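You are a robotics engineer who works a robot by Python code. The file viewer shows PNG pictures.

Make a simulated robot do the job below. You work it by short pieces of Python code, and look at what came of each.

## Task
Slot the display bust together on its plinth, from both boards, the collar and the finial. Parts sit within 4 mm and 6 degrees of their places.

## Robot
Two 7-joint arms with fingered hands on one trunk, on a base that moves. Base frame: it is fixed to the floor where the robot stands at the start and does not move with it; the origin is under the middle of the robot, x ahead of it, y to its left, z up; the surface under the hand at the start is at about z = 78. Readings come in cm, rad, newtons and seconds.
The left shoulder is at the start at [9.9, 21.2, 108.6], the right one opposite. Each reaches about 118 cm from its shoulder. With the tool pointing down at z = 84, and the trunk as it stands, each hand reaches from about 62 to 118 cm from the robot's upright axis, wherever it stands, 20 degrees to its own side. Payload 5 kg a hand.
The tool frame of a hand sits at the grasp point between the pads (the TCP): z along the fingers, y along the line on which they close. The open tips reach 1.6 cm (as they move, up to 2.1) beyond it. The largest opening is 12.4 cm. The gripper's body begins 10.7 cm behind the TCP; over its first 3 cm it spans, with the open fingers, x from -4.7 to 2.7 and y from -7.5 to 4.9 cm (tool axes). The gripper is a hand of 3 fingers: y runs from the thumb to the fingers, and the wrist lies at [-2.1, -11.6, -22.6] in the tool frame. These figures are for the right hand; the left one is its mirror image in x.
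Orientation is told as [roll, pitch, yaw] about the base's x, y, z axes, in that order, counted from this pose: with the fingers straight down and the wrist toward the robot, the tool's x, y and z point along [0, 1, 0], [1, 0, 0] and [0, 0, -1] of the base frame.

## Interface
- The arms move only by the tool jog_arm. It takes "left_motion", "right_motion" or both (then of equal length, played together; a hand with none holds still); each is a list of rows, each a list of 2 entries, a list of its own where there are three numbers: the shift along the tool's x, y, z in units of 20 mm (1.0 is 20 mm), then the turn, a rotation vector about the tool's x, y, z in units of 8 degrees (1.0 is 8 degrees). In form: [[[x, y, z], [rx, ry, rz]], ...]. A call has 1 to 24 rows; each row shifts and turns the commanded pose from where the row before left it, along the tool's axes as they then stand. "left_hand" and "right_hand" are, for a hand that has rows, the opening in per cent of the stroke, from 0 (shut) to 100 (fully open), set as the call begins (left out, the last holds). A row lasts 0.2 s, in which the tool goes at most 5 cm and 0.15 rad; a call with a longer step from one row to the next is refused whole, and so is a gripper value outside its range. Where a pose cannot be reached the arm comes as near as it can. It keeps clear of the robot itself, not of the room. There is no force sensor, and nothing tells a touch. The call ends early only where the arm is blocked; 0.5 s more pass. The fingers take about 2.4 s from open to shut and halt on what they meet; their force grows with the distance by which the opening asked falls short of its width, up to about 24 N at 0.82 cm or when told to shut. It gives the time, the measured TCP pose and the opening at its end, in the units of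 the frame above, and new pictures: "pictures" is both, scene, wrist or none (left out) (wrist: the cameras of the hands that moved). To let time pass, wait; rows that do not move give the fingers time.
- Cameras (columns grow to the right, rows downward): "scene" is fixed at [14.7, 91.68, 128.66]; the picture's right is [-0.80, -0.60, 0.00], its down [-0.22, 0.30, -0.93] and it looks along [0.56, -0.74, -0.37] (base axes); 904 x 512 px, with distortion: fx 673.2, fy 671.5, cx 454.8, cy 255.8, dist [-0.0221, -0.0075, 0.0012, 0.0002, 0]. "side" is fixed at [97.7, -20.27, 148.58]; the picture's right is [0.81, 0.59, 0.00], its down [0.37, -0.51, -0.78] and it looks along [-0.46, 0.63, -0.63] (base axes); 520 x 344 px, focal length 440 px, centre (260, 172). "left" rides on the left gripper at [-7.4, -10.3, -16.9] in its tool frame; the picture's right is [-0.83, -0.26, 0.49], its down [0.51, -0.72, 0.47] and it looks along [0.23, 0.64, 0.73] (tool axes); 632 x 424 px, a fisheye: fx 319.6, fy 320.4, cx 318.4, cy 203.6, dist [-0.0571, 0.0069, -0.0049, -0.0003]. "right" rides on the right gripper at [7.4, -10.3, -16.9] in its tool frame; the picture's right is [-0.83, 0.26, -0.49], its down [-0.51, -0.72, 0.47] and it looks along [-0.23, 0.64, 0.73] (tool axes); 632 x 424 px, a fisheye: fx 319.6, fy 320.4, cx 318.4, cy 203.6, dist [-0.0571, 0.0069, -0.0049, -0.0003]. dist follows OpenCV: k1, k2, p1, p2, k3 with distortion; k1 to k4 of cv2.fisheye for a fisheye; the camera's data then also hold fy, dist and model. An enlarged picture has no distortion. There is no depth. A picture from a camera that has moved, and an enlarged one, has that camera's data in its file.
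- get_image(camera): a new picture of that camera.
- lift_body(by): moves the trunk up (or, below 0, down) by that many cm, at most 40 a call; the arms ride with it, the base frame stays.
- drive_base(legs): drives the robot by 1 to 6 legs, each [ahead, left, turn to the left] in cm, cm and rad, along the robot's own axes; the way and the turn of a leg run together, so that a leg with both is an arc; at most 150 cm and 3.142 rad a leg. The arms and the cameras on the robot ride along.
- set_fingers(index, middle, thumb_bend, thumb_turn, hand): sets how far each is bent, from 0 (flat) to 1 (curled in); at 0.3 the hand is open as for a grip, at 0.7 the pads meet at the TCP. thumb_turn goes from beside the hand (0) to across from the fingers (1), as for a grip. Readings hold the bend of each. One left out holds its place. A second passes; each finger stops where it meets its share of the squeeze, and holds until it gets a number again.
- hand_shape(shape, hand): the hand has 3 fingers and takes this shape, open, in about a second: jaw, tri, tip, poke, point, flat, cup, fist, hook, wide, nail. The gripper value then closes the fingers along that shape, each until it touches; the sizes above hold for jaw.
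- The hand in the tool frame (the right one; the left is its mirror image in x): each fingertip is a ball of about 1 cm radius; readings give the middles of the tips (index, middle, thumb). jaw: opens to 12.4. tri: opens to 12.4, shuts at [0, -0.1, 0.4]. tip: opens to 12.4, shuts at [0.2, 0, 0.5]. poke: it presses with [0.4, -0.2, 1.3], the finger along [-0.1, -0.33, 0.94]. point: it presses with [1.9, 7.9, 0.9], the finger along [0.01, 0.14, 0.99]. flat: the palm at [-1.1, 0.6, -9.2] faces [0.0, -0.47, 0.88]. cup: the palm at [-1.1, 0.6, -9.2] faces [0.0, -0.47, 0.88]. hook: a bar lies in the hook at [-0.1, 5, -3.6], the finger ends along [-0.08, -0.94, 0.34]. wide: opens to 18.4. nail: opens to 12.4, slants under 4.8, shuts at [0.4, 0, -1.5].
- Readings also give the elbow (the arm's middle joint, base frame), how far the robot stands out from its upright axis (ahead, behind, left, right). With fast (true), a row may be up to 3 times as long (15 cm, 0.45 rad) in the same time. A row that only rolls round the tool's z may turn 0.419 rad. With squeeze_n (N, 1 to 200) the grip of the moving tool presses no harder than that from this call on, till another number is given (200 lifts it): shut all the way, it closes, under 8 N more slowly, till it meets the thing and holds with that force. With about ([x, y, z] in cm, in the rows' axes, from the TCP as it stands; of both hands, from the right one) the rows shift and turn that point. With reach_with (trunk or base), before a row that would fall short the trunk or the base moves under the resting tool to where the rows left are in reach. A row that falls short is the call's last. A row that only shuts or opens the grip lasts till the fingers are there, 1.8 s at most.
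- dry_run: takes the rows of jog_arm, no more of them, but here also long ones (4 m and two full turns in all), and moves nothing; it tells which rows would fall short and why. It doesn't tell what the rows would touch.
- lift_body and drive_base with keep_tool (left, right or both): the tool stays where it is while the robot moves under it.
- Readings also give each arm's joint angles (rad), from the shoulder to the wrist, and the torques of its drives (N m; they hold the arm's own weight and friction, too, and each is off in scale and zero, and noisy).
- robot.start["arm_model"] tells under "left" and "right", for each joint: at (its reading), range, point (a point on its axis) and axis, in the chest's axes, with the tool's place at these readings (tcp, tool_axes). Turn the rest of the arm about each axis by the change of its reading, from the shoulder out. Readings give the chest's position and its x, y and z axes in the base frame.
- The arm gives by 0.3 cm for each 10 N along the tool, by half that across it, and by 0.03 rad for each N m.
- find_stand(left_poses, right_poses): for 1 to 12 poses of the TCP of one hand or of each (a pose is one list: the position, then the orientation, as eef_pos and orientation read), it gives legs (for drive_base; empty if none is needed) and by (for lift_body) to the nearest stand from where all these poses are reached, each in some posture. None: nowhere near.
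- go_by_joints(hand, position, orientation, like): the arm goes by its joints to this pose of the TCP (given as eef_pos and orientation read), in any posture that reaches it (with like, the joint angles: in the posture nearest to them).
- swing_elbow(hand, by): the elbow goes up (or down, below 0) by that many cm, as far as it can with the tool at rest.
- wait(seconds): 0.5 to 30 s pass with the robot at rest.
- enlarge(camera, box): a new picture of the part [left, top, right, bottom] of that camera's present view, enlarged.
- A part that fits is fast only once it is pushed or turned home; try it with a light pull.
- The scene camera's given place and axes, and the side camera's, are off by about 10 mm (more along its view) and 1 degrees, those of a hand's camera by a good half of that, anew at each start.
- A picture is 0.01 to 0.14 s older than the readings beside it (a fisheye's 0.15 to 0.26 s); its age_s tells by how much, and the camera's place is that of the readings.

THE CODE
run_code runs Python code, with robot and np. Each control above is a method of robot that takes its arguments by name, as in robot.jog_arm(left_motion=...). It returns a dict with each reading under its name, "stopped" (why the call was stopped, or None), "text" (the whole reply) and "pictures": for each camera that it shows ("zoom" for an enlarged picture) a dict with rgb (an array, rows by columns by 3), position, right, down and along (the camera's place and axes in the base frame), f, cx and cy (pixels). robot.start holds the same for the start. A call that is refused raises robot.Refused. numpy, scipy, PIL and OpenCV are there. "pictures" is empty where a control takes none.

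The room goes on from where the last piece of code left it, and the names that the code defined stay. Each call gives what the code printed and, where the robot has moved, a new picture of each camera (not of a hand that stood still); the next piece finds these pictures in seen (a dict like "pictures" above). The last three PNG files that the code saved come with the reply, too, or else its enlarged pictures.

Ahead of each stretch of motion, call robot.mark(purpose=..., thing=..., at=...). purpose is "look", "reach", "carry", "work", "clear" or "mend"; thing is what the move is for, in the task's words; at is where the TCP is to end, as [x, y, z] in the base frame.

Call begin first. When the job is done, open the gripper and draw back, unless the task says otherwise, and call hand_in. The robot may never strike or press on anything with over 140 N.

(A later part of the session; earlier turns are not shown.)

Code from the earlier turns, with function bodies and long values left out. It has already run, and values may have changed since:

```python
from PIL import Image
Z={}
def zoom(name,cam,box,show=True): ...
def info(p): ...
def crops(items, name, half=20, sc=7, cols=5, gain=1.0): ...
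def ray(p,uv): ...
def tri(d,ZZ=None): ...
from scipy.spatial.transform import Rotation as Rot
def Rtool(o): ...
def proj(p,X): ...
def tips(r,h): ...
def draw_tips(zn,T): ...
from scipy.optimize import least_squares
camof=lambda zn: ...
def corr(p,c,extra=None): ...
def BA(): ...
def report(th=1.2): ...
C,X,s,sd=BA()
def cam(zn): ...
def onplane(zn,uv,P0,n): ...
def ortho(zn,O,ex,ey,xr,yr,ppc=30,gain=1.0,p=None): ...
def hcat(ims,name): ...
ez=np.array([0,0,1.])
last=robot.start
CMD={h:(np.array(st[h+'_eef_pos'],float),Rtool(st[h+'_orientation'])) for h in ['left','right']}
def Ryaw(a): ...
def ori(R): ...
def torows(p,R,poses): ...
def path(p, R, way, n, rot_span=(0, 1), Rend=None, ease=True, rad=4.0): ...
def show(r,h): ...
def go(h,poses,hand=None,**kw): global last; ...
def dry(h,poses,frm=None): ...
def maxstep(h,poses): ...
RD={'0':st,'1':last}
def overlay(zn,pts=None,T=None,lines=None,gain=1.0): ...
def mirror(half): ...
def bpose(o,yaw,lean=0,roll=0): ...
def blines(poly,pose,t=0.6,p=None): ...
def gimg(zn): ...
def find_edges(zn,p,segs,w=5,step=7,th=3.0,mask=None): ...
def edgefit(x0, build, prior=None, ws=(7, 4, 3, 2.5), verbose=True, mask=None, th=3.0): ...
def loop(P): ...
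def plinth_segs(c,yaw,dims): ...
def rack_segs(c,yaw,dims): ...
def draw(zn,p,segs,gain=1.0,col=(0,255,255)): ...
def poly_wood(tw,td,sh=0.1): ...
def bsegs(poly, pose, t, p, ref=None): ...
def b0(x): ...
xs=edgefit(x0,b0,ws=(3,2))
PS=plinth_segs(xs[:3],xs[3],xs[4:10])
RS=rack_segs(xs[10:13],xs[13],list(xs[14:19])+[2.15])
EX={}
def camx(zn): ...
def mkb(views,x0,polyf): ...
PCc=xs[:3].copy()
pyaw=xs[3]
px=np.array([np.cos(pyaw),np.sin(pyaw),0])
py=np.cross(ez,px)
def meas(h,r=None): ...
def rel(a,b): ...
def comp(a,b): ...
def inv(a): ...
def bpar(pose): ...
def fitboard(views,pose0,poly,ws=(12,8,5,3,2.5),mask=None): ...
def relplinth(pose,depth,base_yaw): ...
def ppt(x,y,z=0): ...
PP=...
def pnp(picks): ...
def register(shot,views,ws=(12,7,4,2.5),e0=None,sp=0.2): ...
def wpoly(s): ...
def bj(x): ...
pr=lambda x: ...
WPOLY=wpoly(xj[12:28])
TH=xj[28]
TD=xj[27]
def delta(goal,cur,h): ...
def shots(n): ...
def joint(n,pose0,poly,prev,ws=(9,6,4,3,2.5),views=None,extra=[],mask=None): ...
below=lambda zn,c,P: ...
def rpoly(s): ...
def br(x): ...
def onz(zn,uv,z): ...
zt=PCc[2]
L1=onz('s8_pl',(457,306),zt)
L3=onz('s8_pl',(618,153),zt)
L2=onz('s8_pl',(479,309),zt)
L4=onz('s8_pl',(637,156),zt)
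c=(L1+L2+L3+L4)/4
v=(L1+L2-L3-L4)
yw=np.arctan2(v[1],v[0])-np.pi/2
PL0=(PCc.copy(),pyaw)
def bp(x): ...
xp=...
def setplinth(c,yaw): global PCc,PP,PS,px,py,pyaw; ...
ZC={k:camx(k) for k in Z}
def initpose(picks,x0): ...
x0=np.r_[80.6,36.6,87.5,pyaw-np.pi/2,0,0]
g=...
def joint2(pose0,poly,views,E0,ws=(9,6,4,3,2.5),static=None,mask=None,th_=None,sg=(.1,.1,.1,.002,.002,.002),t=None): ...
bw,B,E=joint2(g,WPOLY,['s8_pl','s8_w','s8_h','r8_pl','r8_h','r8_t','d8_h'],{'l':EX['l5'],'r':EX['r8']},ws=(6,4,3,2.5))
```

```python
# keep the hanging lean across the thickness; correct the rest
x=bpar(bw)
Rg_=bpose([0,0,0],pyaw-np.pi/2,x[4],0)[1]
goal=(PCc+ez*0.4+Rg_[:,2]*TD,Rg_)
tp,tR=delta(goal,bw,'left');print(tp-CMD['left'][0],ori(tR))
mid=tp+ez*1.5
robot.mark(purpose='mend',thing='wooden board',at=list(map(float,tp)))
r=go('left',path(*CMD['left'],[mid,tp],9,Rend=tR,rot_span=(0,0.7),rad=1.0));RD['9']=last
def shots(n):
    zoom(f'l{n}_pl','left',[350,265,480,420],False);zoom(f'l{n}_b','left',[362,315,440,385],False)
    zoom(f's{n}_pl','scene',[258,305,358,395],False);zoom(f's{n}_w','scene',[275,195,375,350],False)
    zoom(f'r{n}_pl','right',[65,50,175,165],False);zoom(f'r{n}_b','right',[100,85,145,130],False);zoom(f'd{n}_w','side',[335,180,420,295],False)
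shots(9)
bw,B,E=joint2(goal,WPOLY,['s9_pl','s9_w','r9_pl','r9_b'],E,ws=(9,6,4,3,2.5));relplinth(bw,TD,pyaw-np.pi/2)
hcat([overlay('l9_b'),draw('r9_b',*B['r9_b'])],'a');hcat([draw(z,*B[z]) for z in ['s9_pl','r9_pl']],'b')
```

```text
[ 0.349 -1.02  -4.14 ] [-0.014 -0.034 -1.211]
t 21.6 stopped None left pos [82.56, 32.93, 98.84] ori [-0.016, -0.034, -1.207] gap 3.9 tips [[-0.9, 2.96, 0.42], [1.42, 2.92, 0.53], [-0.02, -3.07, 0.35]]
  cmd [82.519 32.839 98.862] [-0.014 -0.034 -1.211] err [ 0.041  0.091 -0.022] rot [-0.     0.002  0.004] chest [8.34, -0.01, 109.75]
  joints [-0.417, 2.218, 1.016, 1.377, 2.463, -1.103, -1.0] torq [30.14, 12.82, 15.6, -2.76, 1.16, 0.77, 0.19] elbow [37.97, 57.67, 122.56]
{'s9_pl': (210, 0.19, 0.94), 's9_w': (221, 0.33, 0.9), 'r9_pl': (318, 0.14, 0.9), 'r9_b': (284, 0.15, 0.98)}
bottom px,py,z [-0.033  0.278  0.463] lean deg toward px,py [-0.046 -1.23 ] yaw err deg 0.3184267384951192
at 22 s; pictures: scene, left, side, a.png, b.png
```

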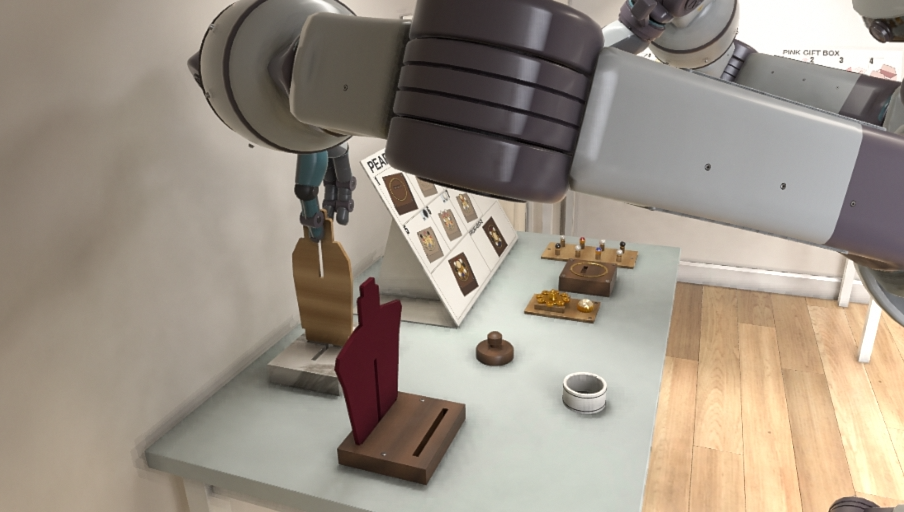

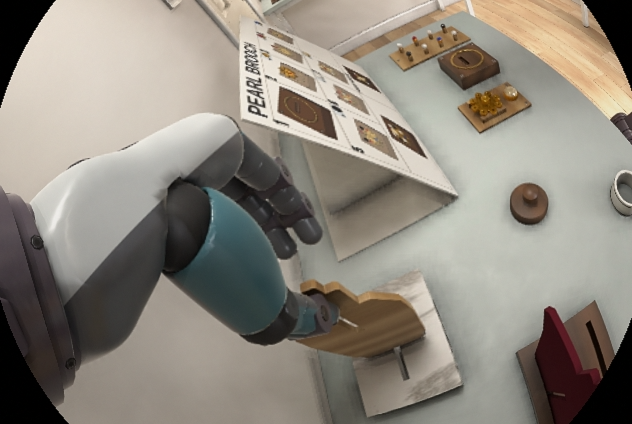

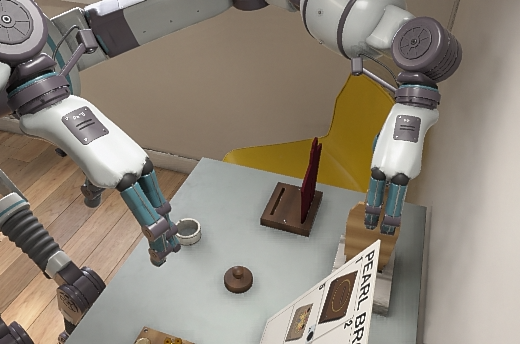

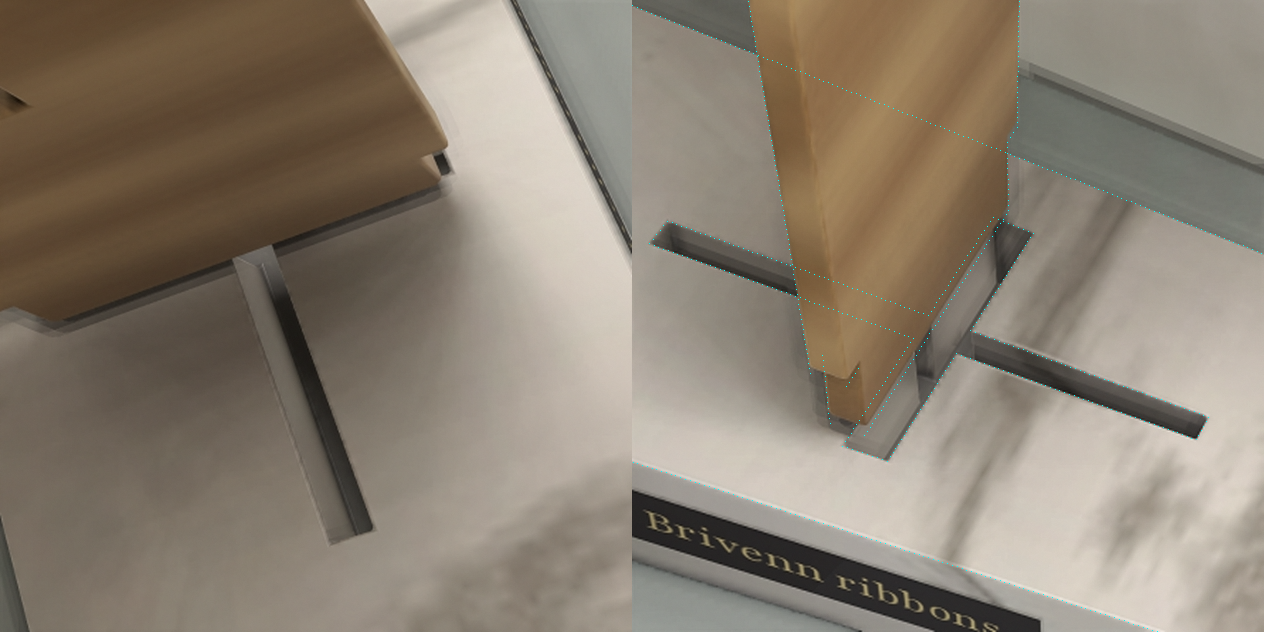

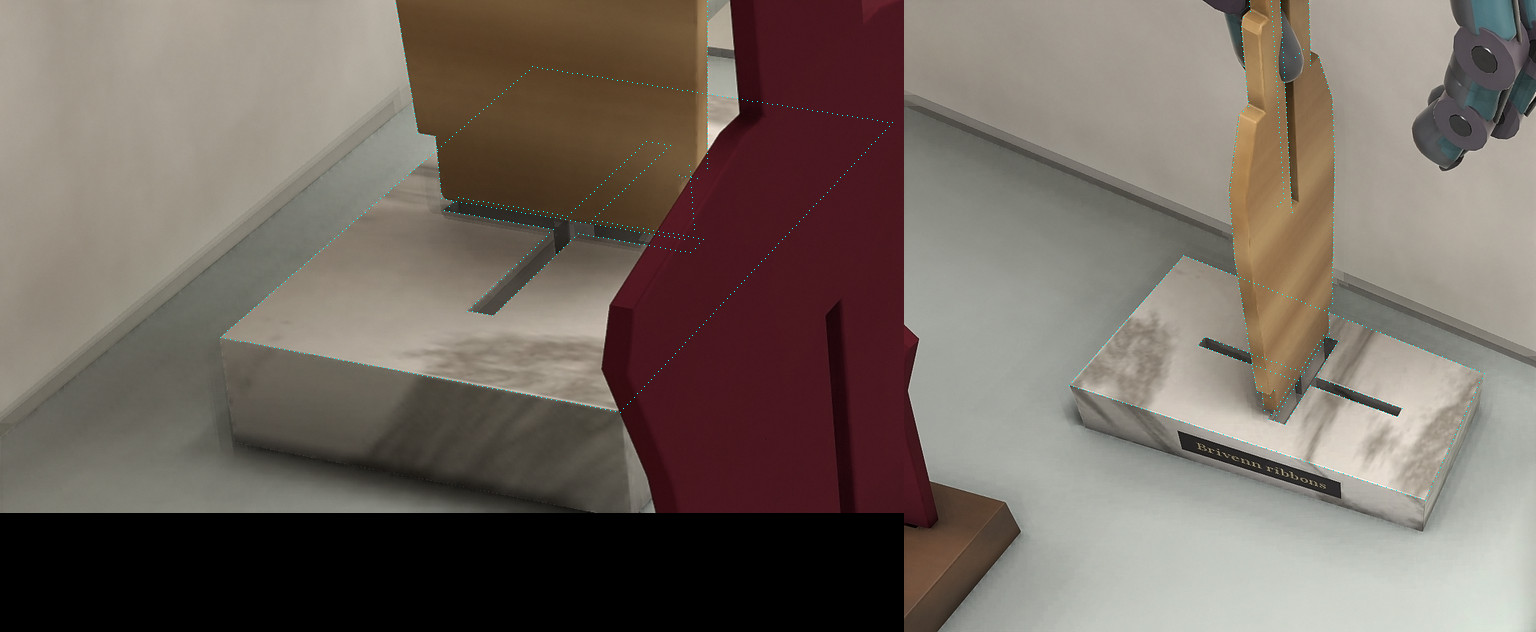

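```python
shots(10)
bw,B,E=joint2(bw,WPOLY,['s10_pl','s10_w','r10_pl','r10_b'],E,ws=(9,6,4,3,2.5));relplinth(bw,TD,pyaw-np.pi/2)
r=robot.get_image(camera='side');print(r['text'][:200])
```

```text
{'s10_pl': (211, 0.19, 0.93), 's10_w': (219, 0.3, 0.91), 'r10_pl': (314, 0.14, 0.9), 'r10_b': (283, 0.14, 0.99)}
bottom px,py,z [-0.032  0.279  0.463] lean deg toward px,py [-0.087 -1.19 ] yaw err deg 0.30376840898117313
taken
at 22 s; pictures: 130_zoom.png, 131_zoom.png, 132_zoom.png
```

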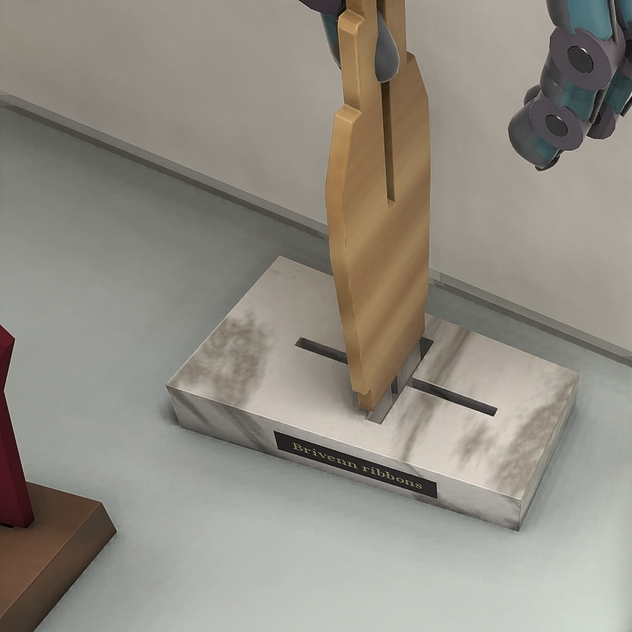

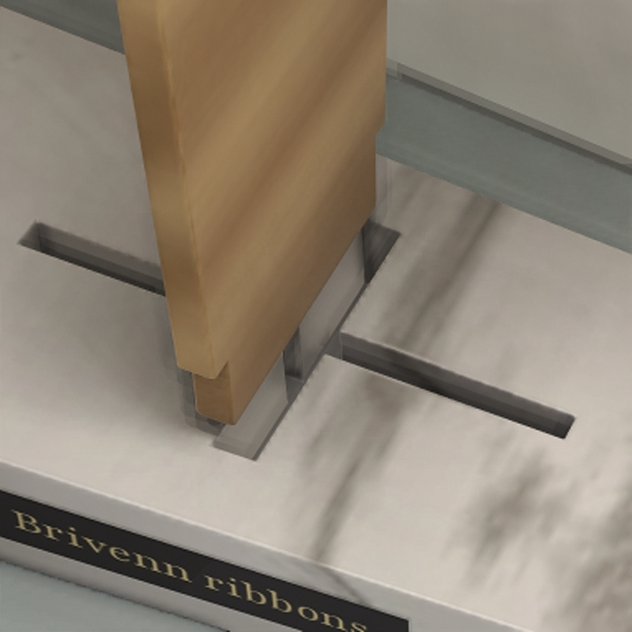

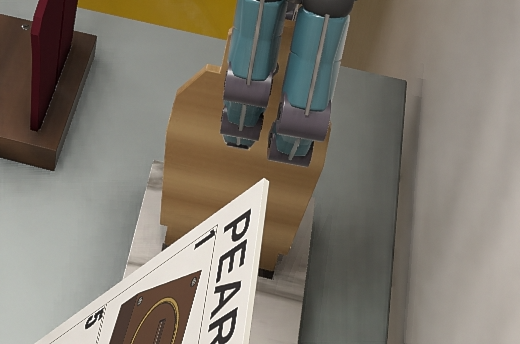

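```python
p0,Rc=CMD['left']
d=0.03*px-0.28*py
poses=[(p0+d*0.6,Rc),(p0+d-0.1*ez,Rc),(p0+d-0.2*ez,Rc),(p0+d-0.4*ez,Rc),(p0+d-0.65*ez,Rc),(p0+d-0.9*ez,Rc)]
robot.mark(purpose='mend',thing='wooden board',at=list(map(float,poses[-1][0])))
r=go('left',poses);RD['11']=last
shots(11)
g=(bw[0]+d-0.9*ez,bw[1])
bw,B,E=joint2(g,WPOLY,['s11_pl','s11_w','r11_pl','r11_b'],E,mask=below);relplinth(bw,TD,pyaw-np.pi/2)
hcat([overlay('l11_b'),draw('r11_b',*B['r11_b'])],'a');hcat([draw(z,*B[z]) for z in ['s11_pl','r11_pl']],'b')
```

```text
t 23.3 stopped None left pos [82.76, 32.56, 98.4] ori [-0.014, -0.032, -1.207] gap 3.83 tips [[-0.9, 2.96, 0.42], [1.42, 2.92, 0.53], [-0.08, -2.94, 0.36]]
  cmd [82.633 32.581 97.962] [-0.014 -0.034 -1.211] err [ 0.127 -0.021  0.438] rot [0.002 0.001 0.004] chest [8.29, -0.06, 109.76]
  joints [-0.426, 2.224, 1.014, 1.375, 2.461, -1.094, -1.002] torq [26.38, 12.82, 12.07, -1.81, 0.45, -0.02, 0.1] elbow [38.43, 57.13, 122.34]
{'s11_pl': (199, 0.21, 0.94), 's11_w': (161, 0.35, 0.85), 'r11_pl': (215, 0.15, 0.9), 'r11_b': (188, 0.12, 0.98)}
bottom px,py,z [-0.228 -0.237 -0.623] lean deg toward px,py [ 0.911 -1.04 ] yaw err deg -1.9127422246423846
at 23 s; pictures: scene, left, side, a.png, b.png
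```

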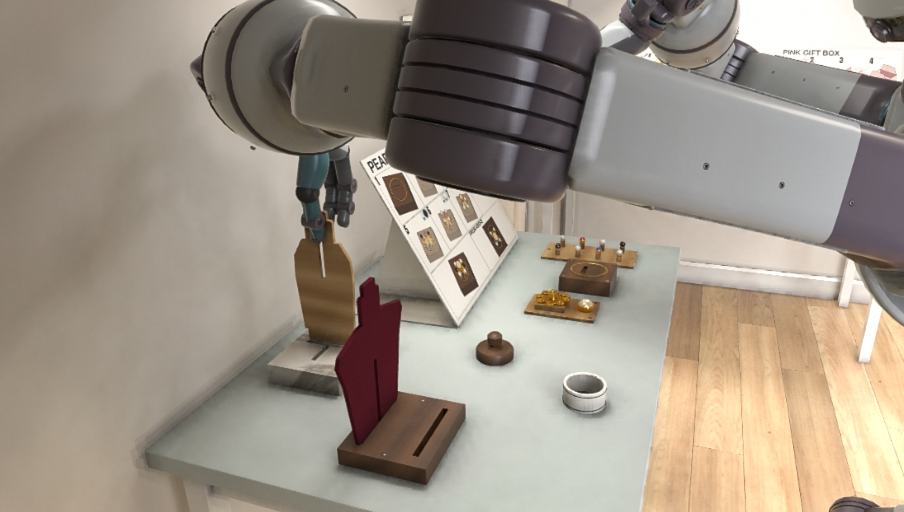

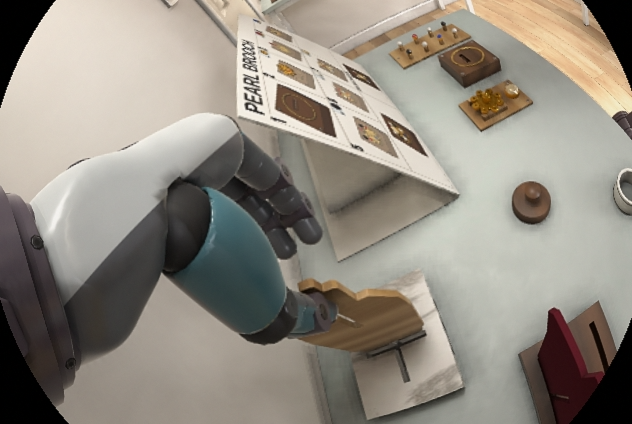

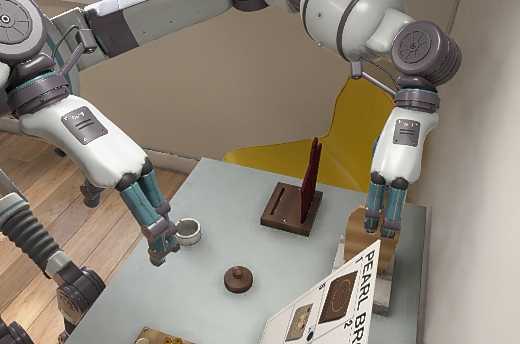

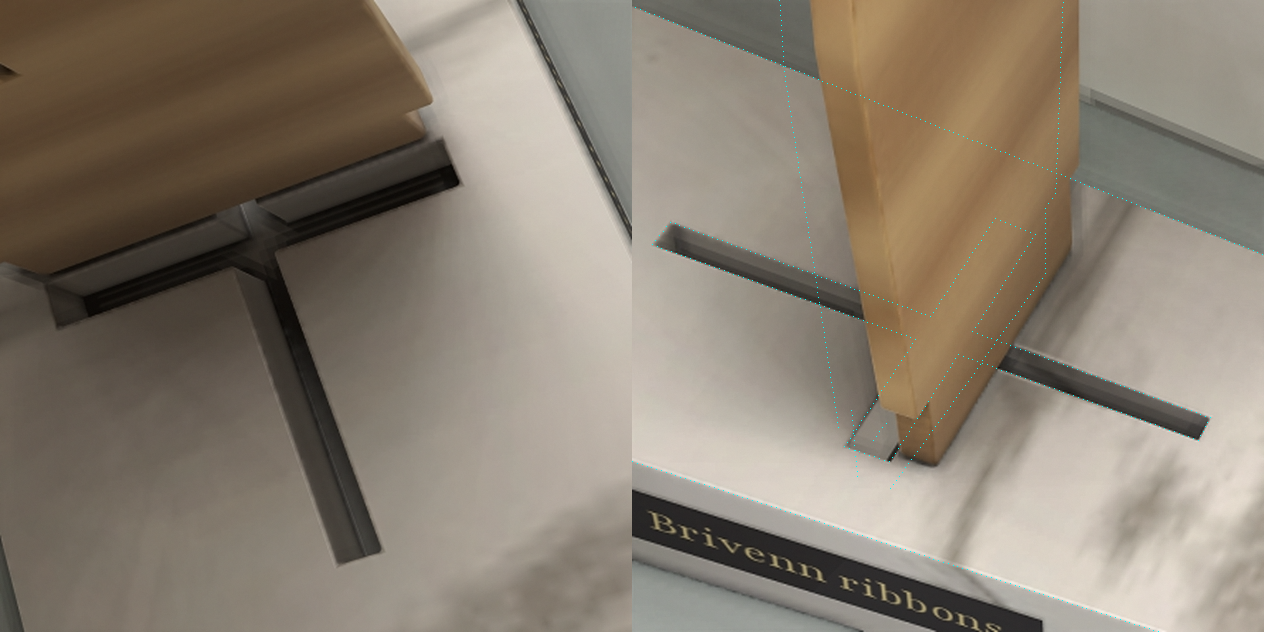

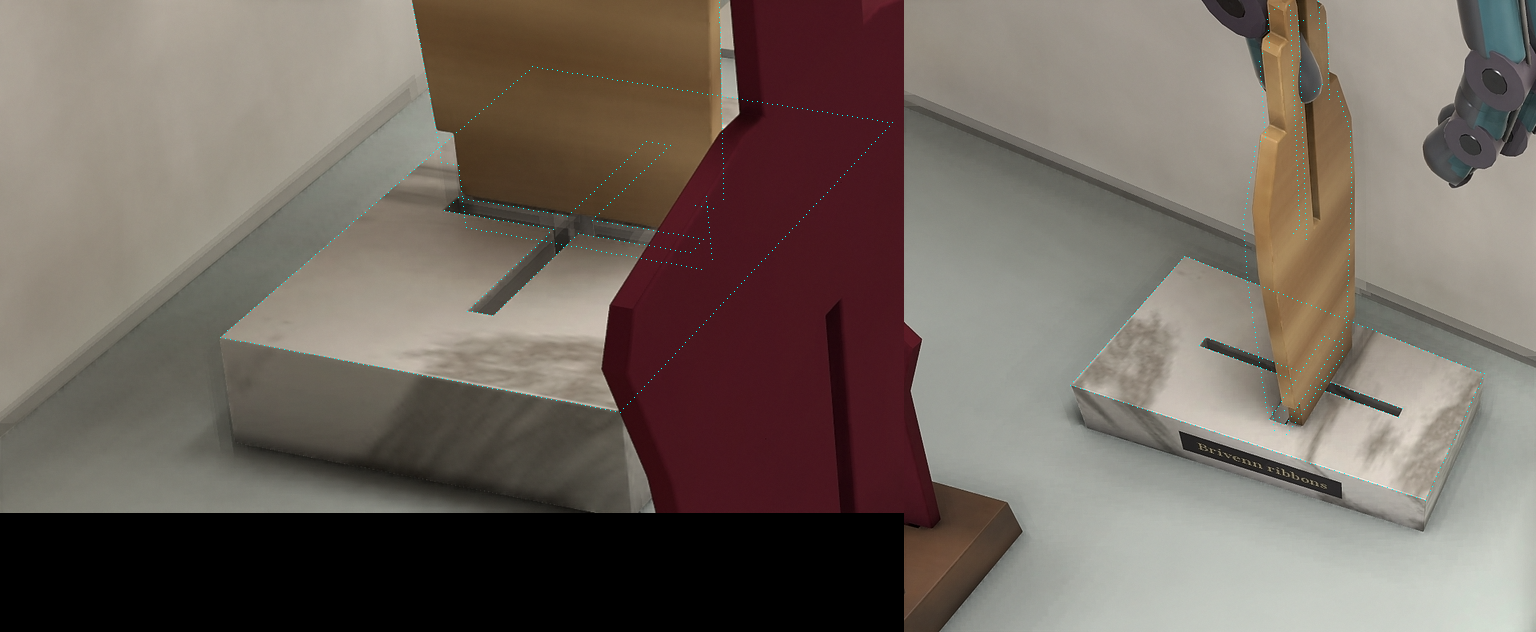

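```python
g=initpose([('s11_pl',(-.27,3.45,-1.756),(461,197)),('s11_pl',(-.27,3.96,0.03),(436,130)),('r11_b',(.27,-3.45,-1.756),(937-632,466)),('r11_b',(.27,3.45,-1.756),(1072-632,250)),('r11_pl',(.27,-2.17,13.93),(1285-904,133)),('r11_pl',(.27,-2.17,17.0),(1283-904,43))],bpar(bw)) if (ZC.update({k:corr(Z[k],C[camof(k)],{'s':EX['s4'],'r':E['r']}.get(k[0])) for k in Z if '11_' in k}) is None) else None
bw,B,E=joint2(g,WPOLY,['s11_pl','s11_w','r11_pl','r11_b'],E,ws=(6,4,3,2.5));relplinth(bw,TD,pyaw-np.pi/2)
print('thumb in board frame',bw[1].T@(tips(last,'left')[2]-bw[0]))
hcat([draw(z,*B[z]) for z in ['s11_w','r11_pl']],'b')
```

```text
[ 0.447 -1.464 -0.347  1.771 -0.637  1.541  0.536 -1.195  2.882 -5.512 -2.099  3.961]
{'s11_pl': (228, 0.23, 0.96), 's11_w': (218, 0.3, 0.94), 'r11_pl': (324, 0.13, 0.96), 'r11_b': (301, 0.14, 0.95)}
bottom px,py,z [ 0.079 -0.747 -0.046] lean deg toward px,py [0.089 0.452] yaw err deg 0.08594556150637354
thumb in board frame [-0.216  0.137 15.16 ]
at 23 s; pictures: b.png
```

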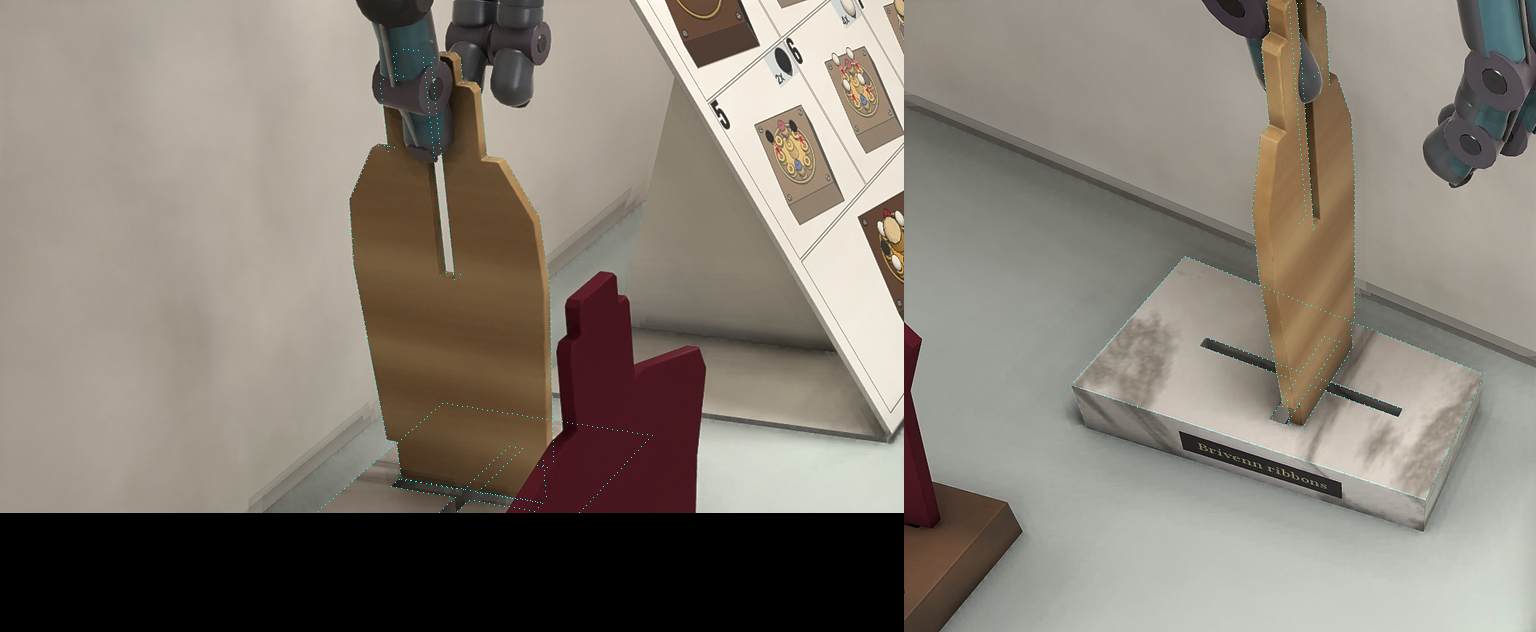

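```python
p0,Rc=CMD['left']
a=p0-0.4*py+0.35*ez
b=a+0.42*ez
c=b+0.72*py-0.03*px
poses=[(p0-0.2*py+0.2*ez,Rc),(a,Rc),(a+0.15*ez,Rc),(a+0.3*ez,Rc),(b,Rc)]
for t in np.arange(1,11)/10: poses.append((b+(c-b)*(t-np.sin(2*np.pi*t)/(2*np.pi)),Rc))
robot.mark(purpose='mend',thing='wooden board',at=list(map(float,c)))
r=go('left',poses);RD['12']=last
sw=[]
for i in range(4):
    p=zoom(f'r12_b{i}','right',[100,85,145,130],False);sw.append(Image.fromarray(p['rgb']).crop((130,180,450,480)))
    if i<3: r=robot.wait(seconds=0.5);print(r['time_s'])
last=r
hcat(sw,'a')
```

```text
t 26.4 stopped None left pos [82.67, 32.79, 98.64] ori [-0.016, -0.037, -1.206] gap 3.97 tips [[-0.9, 2.96, 0.42], [1.42, 2.92, 0.53], [-0.02, -3.03, 0.26]]
  cmd [82.507 32.877 98.732] [-0.014 -0.034 -1.211] err [ 0.163 -0.087 -0.092] rot [-0.003  0.001  0.005] chest [8.34, -0.02, 109.75]
  joints [-0.421, 2.218, 1.016, 1.377, 2.463, -1.101, -1.0] torq [29.79, 13.09, 15.41, -3.02, 1.18, 0.64, 0.16] elbow [38.0, 57.34, 122.21]
26.9
27.4
27.9
at 28 s; pictures: scene, side, a.png
```

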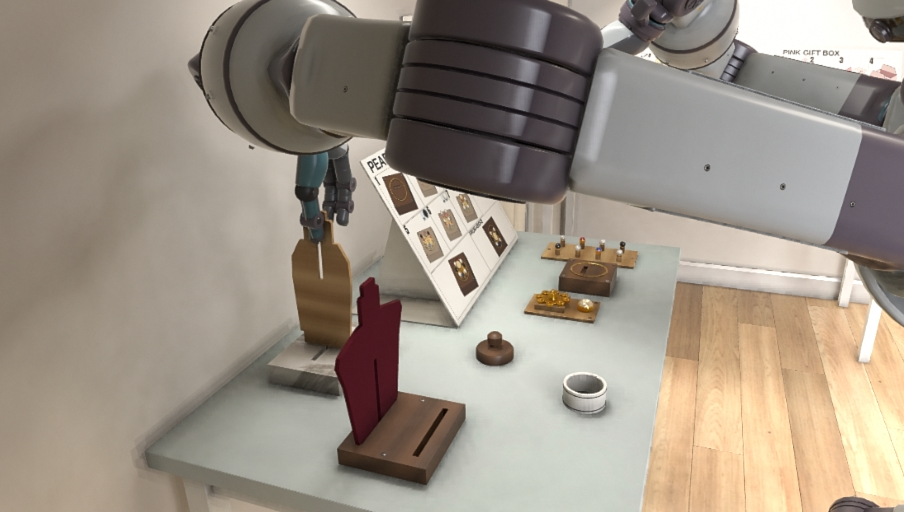

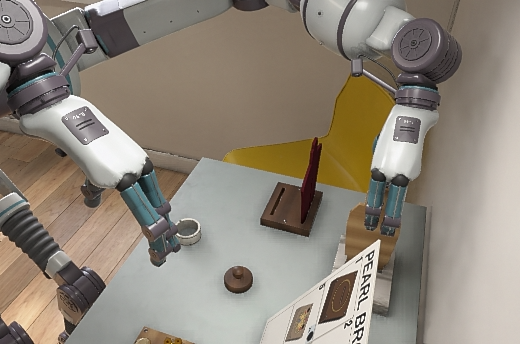

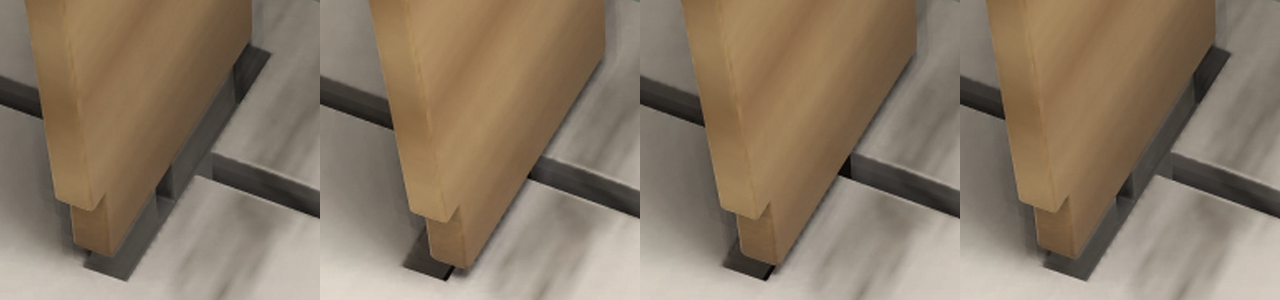

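```python
robot.wait(seconds=6)
def sample(n,tag):
    global last
    out=[]
    for i in range(n):
        p=zoom(f'r{tag}_b{i}','right',[100,85,145,130],False);out.append(Image.fromarray(p['rgb']).crop((130,180,400,480)))
        if i<n-1: last=robot.wait(seconds=0.5);print(last['time_s'])
    return out
hcat(sample(5,13),'a')
```

```text
34.5
35.1
35.6
36.2
at 36 s; pictures: scene, side, a.png
```

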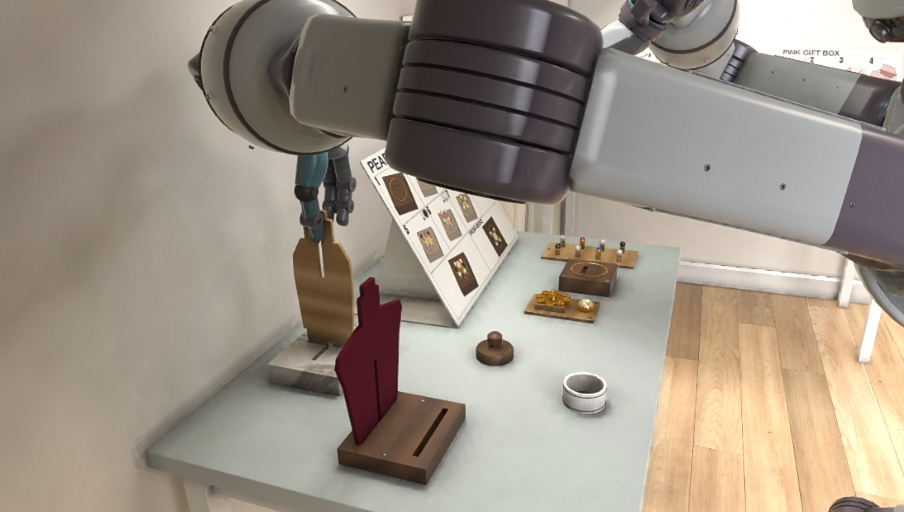

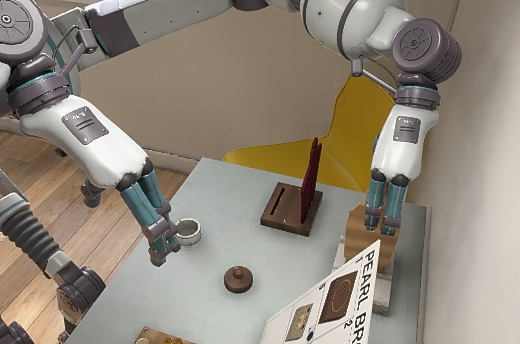

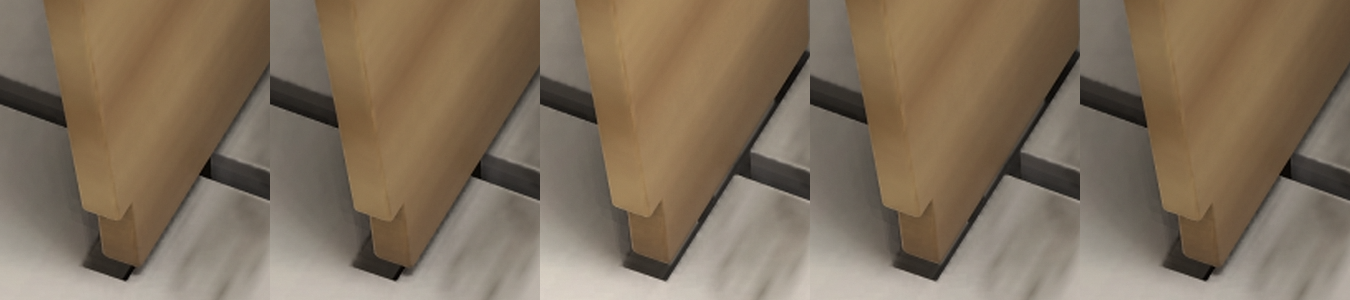

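```python
zoom('r13_pl','right',[65,50,175,165],False);zoom('r13_b','right',[100,85,145,130],False);zoom('s13_pl','scene',[258,305,358,395],False);zoom('s13_w','scene',[275,195,375,350],False)
g=bpose(PCc+ez*(TD+0.25)-0.25*py+0.05*px,pyaw-np.pi/2,0,0)
bw,B,E=joint2(g,WPOLY,['s13_pl','s13_w','r13_pl','r13_b'],E,ws=(9,6,4,3,2.5));relplinth(bw,TD,pyaw-np.pi/2)
# right camera alone, swing angle only
piv=bw[0]+bw[1][:,2]*15.1
for tag in [f'r12_b{i}' for i in range(4)]+[f'r13_b{i}' for i in range(5)]:
    best=None
    for a0 in np.radians([-1.5,-1,-0.5,0,0.5]):
        def bb(x):
            Rq=Rot.from_rotvec(-px*x[0]).as_matrix();ps=(piv+Rq@(bw[0]-piv),Rq@bw[1]);p=corr(Z[tag],C['right'],E['r'])
            return {tag:(p,bsegs(WPOLY,ps,TH,p,bw))}
        try:
            x=edgefit([a0],bb,ws=(6,3),verbose=False);p,S=bb(x)[tag];n=len(find_edges(tag,p,S,2.5,th=6))
            if best is None or n>best[0]: best=(n,x[0])
        except Exception as e: pass
    foot=(bw[0]-bw[1][:,2]*TD-PCc)@py-best[1]*16.86
    print(tag,best[0],round(foot,3))
```

```text
{'s13_pl': (232, 0.2, 0.94), 's13_w': (219, 0.26, 0.95), 'r13_pl': (312, 0.15, 0.9), 'r13_b': (315, 0.15, 0.99)}
bottom px,py,z [-0.005 -0.198  0.306] lean deg toward px,py [-0.075  0.086] yaw err deg 0.16465874654146018
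r12_b0 104 0.247
r12_b1 112 -0.332
r12_b2 107 -0.16
r12_b3 79 0.214
r13_b0 111 -0.203
r13_b1 111 -0.232
r13_b2 84 -0.015
r13_b3 85 -0.019
r13_b4 110 -0.2
at 36 s; pictures: 164_zoom.png, 165_zoom.png, 166_zoom.png
```

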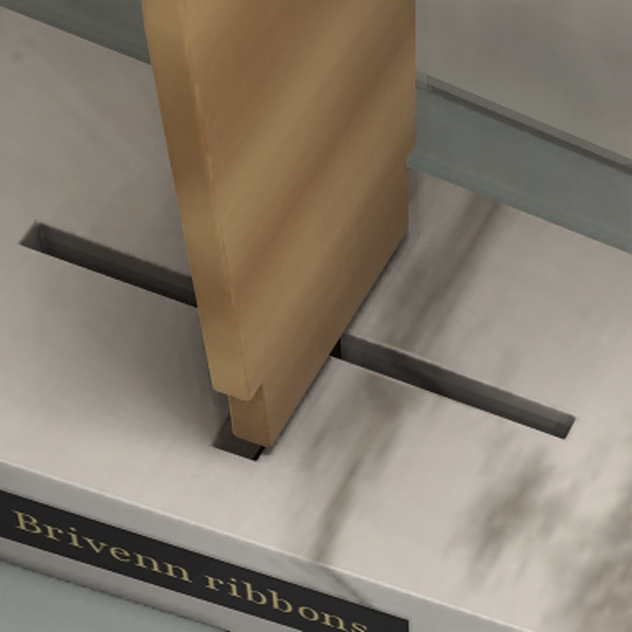

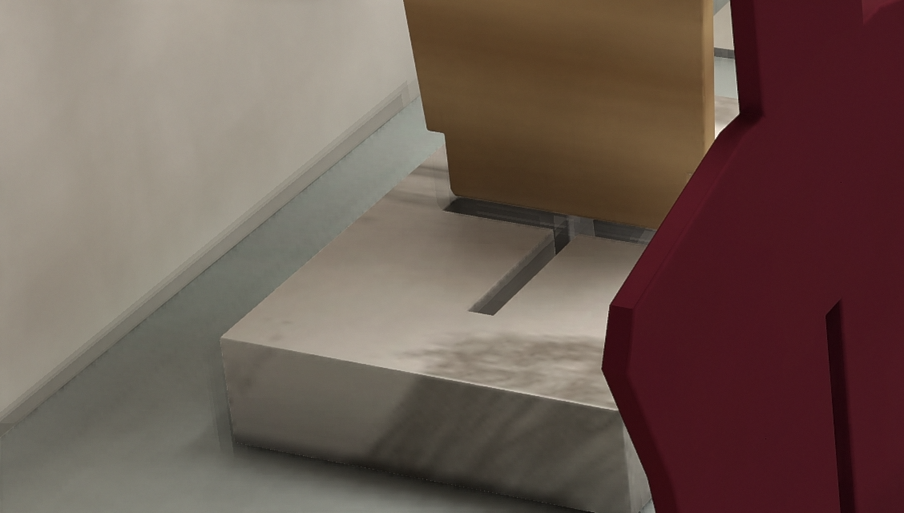

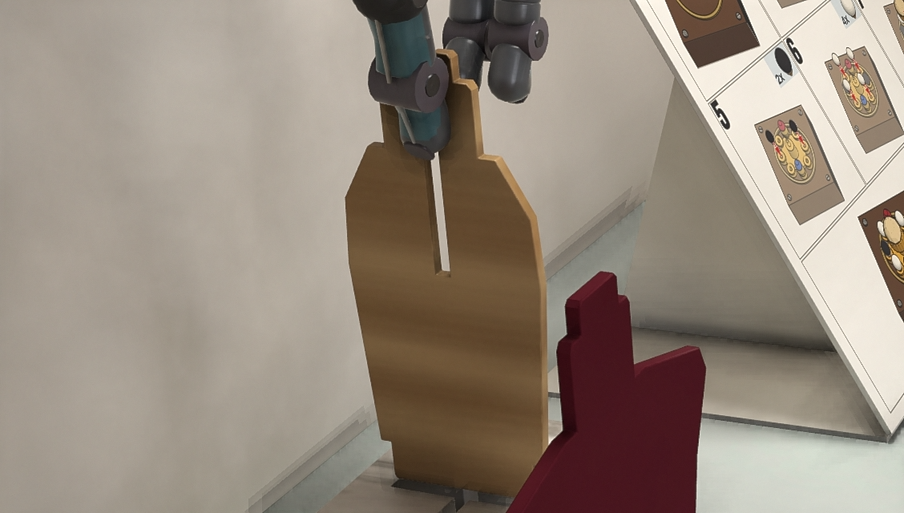

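```python
p0,Rc=CMD['left'];c=p0+0.09*py-0.1*ez
poses=[(p0+(c-p0)*(t-np.sin(2*np.pi*t)/(2*np.pi)),Rc) for t in np.arange(1,8)/7]
robot.mark(purpose='mend',thing='wooden board',at=list(map(float,c)))
r=go('left',poses)
robot.wait(seconds=8)
hcat(sample(3,14),'a')
zoom('r14_pl','right',[65,50,175,165],False);zoom('r14_b','right',[100,85,145,130],False);zoom('s14_pl','scene',[258,305,358,395],False);zoom('s14_w','scene',[275,195,375,350],False)
g=bpose(PCc+ez*(TD+0.2),pyaw-np.pi/2,0.005,0)
bw,B,E=joint2(g,WPOLY,['s14_pl','s14_w','r14_pl','r14_b'],E,ws=(9,6,4,3,2.5));relplinth(bw,TD,pyaw-np.pi/2)
```

```text
t 37.8 stopped None left pos [82.64, 33.04, 98.48] ori [-0.016, -0.037, -1.206] gap 3.94 tips [[-0.9, 2.96, 0.42], [1.42, 2.92, 0.53], [0.01, -3.12, 0.39]]
  cmd [82.48  32.962 98.632] [-0.014 -0.034 -1.211] err [ 0.16   0.078 -0.152] rot [-0.003  0.001  0.005] chest [8.34, -0.02, 109.75]
  joints [-0.422, 2.217, 1.016, 1.377, 2.463, -1.101, -1.004] torq [29.43, 13.33, 15.44, -3.01, 1.26, 0.73, 0.15] elbow [37.83, 57.42, 122.37]
46.5
47.0
{'s14_pl': (220, 0.31, 0.85), 's14_w': (217, 0.33, 0.9), 'r14_pl': (317, 0.15, 0.91), 'r14_b': (308, 0.16, 0.98)}
bottom px,py,z [-0.217 -0.126  0.301] lean deg toward px,py [0.845 0.455] yaw err deg 0.2356921655129604
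at 47 s; pictures: scene, side, a.png
```

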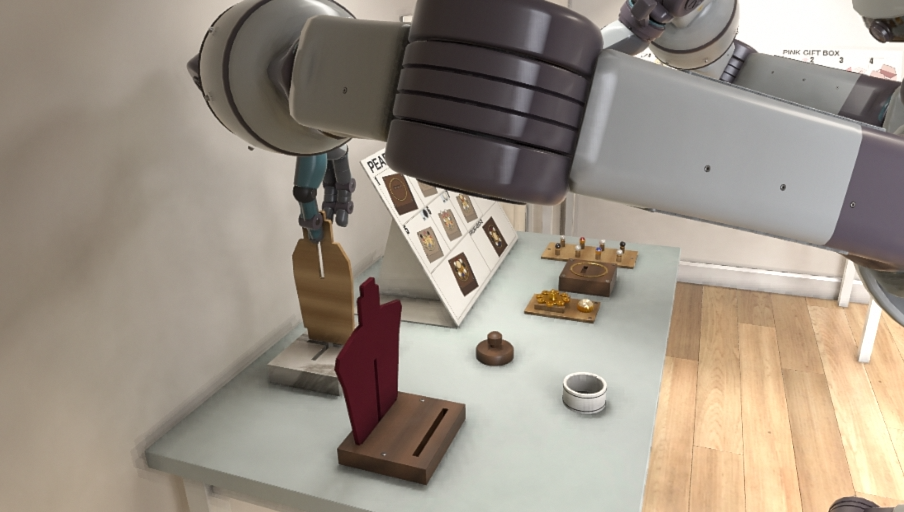

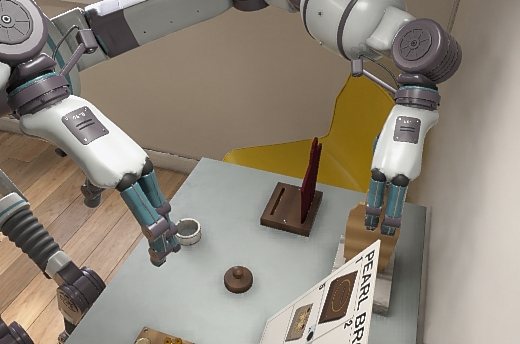

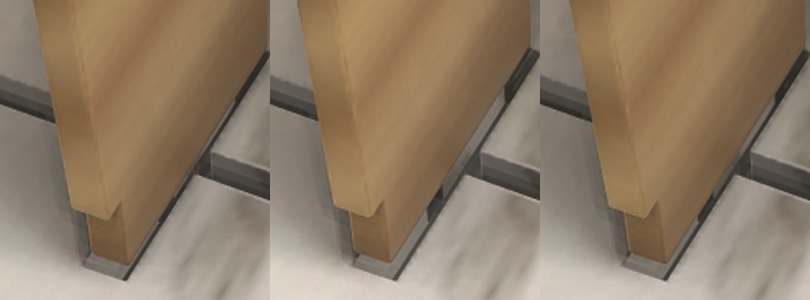

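```python
zoom('l14_pl','left',[350,265,480,420],False);zoom('l14_b','left',[362,315,440,385],False)
def swingfit(n,g,E,views,ws=(7,5,3,2.5),mask=None):
    e0=np.r_[E['l'],E['r']]
    def poses(x):
        p4=bpose(x[:3],*x[3:6]);piv=p4[0]+p4[1][:,2]*15.1;o={}
        for k,a in zip('rsl',[0,x[18],x[19]]):
            Rq=Rot.from_rotvec(-px*a).as_matrix();o[k]=(piv+Rq@(p4[0]-piv),Rq@p4[1])
        return o
    def b(x):
        P=poses(x);EE={'l':x[6:12],'r':x[12:18],'s':EX['s4']};out={}
        for z in views:
            p=corr(Z[z],C[camof(z)],EE.get(z[0]));out[z]=(p,bsegs(WPOLY,P[z[0]],TH,cam(z),g)+PS)
        return out
    sg=np.array([.1,.1,.1,.002,.002,.002]*2)
    x=edgefit(np.r_[bpar(g),e0,0,0],b,prior=lambda x:np.r_[(x[6:18]-e0)/sg,x[18:]/0.005],ws=ws,mask=mask)
    for k,v in poses(x).items(): print(k,end=' ');relplinth(v,TD,pyaw-np.pi/2)
    return poses(x)['r'],b(x),{'l':x[6:12],'r':x[12:18]}
register('l14',{'l14_pl':PS,'l14_b':PS},ws=(12,8,5,3),e0=EX['l5'],sp=1.0)
E['l']=EX['l14']
g=bpose(PCc+ez*(TD+0.2),pyaw-np.pi/2,0.005,0)
bw,B,E=swingfit(14,g,E,['s14_pl','s14_w','r14_pl','r14_b','l14_pl','l14_b'])
hcat([draw(z,*B[z]) for z in ['l14_b','r14_b']],'a');hcat([draw(z,*B[z]) for z in ['s14_pl','l14_pl']],'b')
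```

```text
{'l14_pl': (210, 0.29, 0.86), 'l14_b': (152, 0.15, 0.93)}
l14 [-0.259  0.042 -0.14  -0.003  0.     0.001] [-2.503  0.35   0.587]
{'s14_pl': (215, 0.23, 0.9), 's14_w': (202, 0.33, 0.92), 'r14_pl': (319, 0.17, 0.88), 'r14_b': (314, 0.19, 0.94), 'l14_pl': (305, 0.26, 0.97), 'l14_b': (217, 0.12, 0.97)}
r bottom px,py,z [ 0.02  -0.033  0.068] lean deg toward px,py [0.018 0.069] yaw err deg 0.16441101467855418
s bottom px,py,z [ 0.02  -0.455  0.073] lean deg toward px,py [0.018 1.503] yaw err deg 0.16446745991051653
l bottom px,py,z [ 0.02  -0.154  0.068] lean deg toward px,py [0.018 0.477] yaw err deg 0.16441660479778628
at 47 s; pictures: a.png, b.png
```

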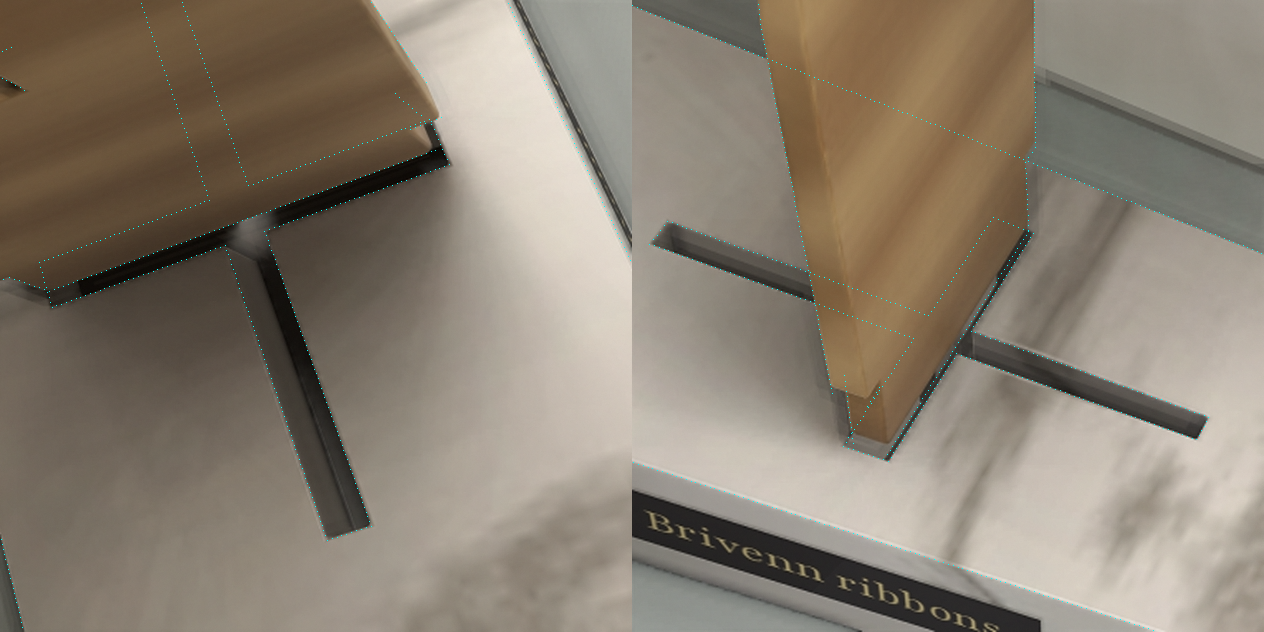

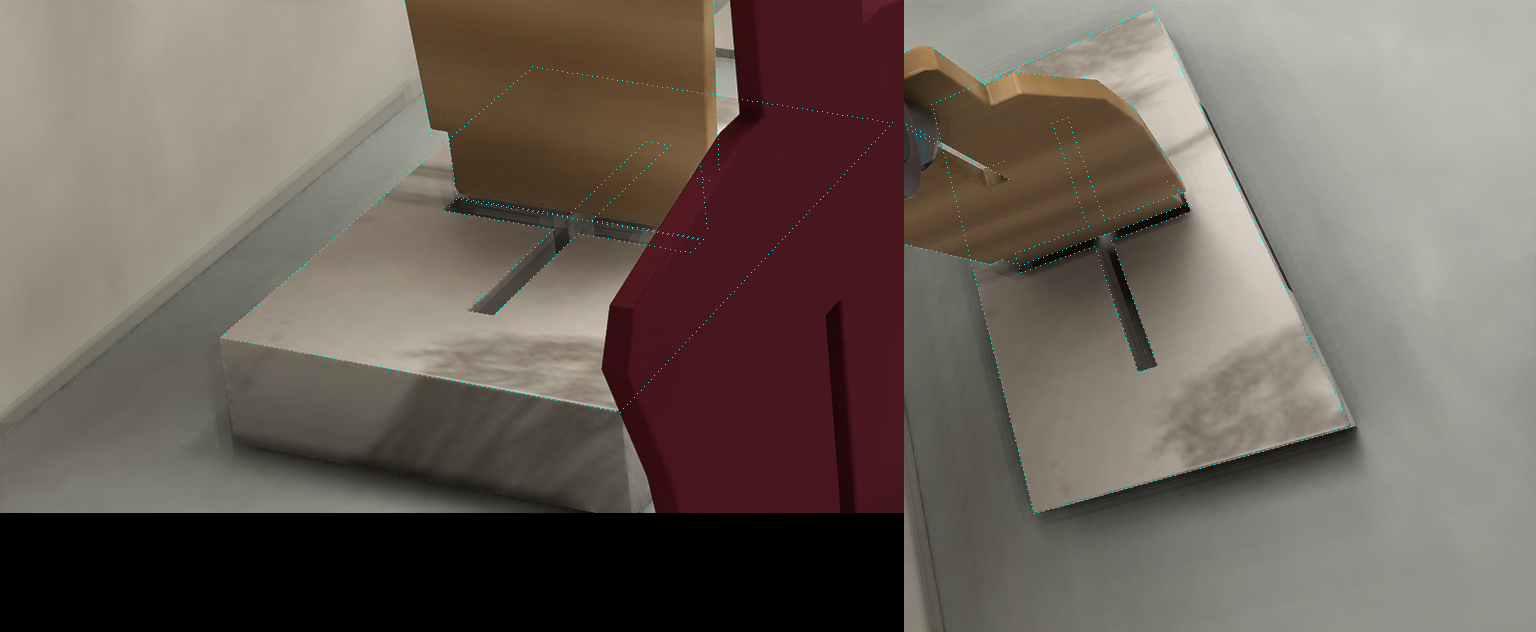

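```python
last=robot.wait(seconds=12)
shots(15)
g=bpose(PCc+ez*(TD+0.15)-0.05*py,pyaw-np.pi/2,0.0,0)
bw,B,E=swingfit(15,g,E,['s15_pl','s15_w','r15_pl','r15_b','l15_pl','l15_b'])
bw,B,E=joint2(bw,WPOLY,['s15_pl','s15_w','r15_pl','r15_b','l15_pl','l15_b'],E,ws=(6,4,3,2.5));relplinth(bw,TD,pyaw-np.pi/2)
hcat([draw(z,*B[z]) for z in ['l15_b','r15_b']],'a');hcat([draw(z,*B[z]) for z in ['s15_pl']],'b')
```

```text
{'s15_pl': (177, 0.17, 0.91), 's15_w': (207, 0.38, 0.86), 'r15_pl': (249, 0.18, 0.83), 'r15_b': (240, 0.16, 0.93), 'l15_pl': (228, 0.28, 0.85), 'l15_b': (105, 0.32, 0.9)}
r bottom px,py,z [ 0.215 -0.08   0.105] lean deg toward px,py [-0.811  0.324] yaw err deg 0.532965643139185
s bottom px,py,z [0.215 0.333 0.108] lean deg toward px,py [-0.811 -1.079] yaw err deg 0.5330498609668908
l bottom px,py,z [ 0.215 -0.005  0.105] lean deg toward px,py [-0.811  0.069] yaw err deg 0.53295717446418
{'s15_pl': (128, 0.22, 0.89), 's15_w': (152, 0.66, 0.65), 'r15_pl': (243, 0.17, 0.83), 'r15_b': (244, 0.15, 0.94), 'l15_pl': (223, 0.29, 0.84), 'l15_b': (105, 0.33, 0.9)}
bottom px,py,z [ 0.236 -0.037  0.023] lean deg toward px,py [-0.758  0.272] yaw err deg 1.1763171715063423
at 59 s; pictures: scene, left, side, a.png, b.png
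```

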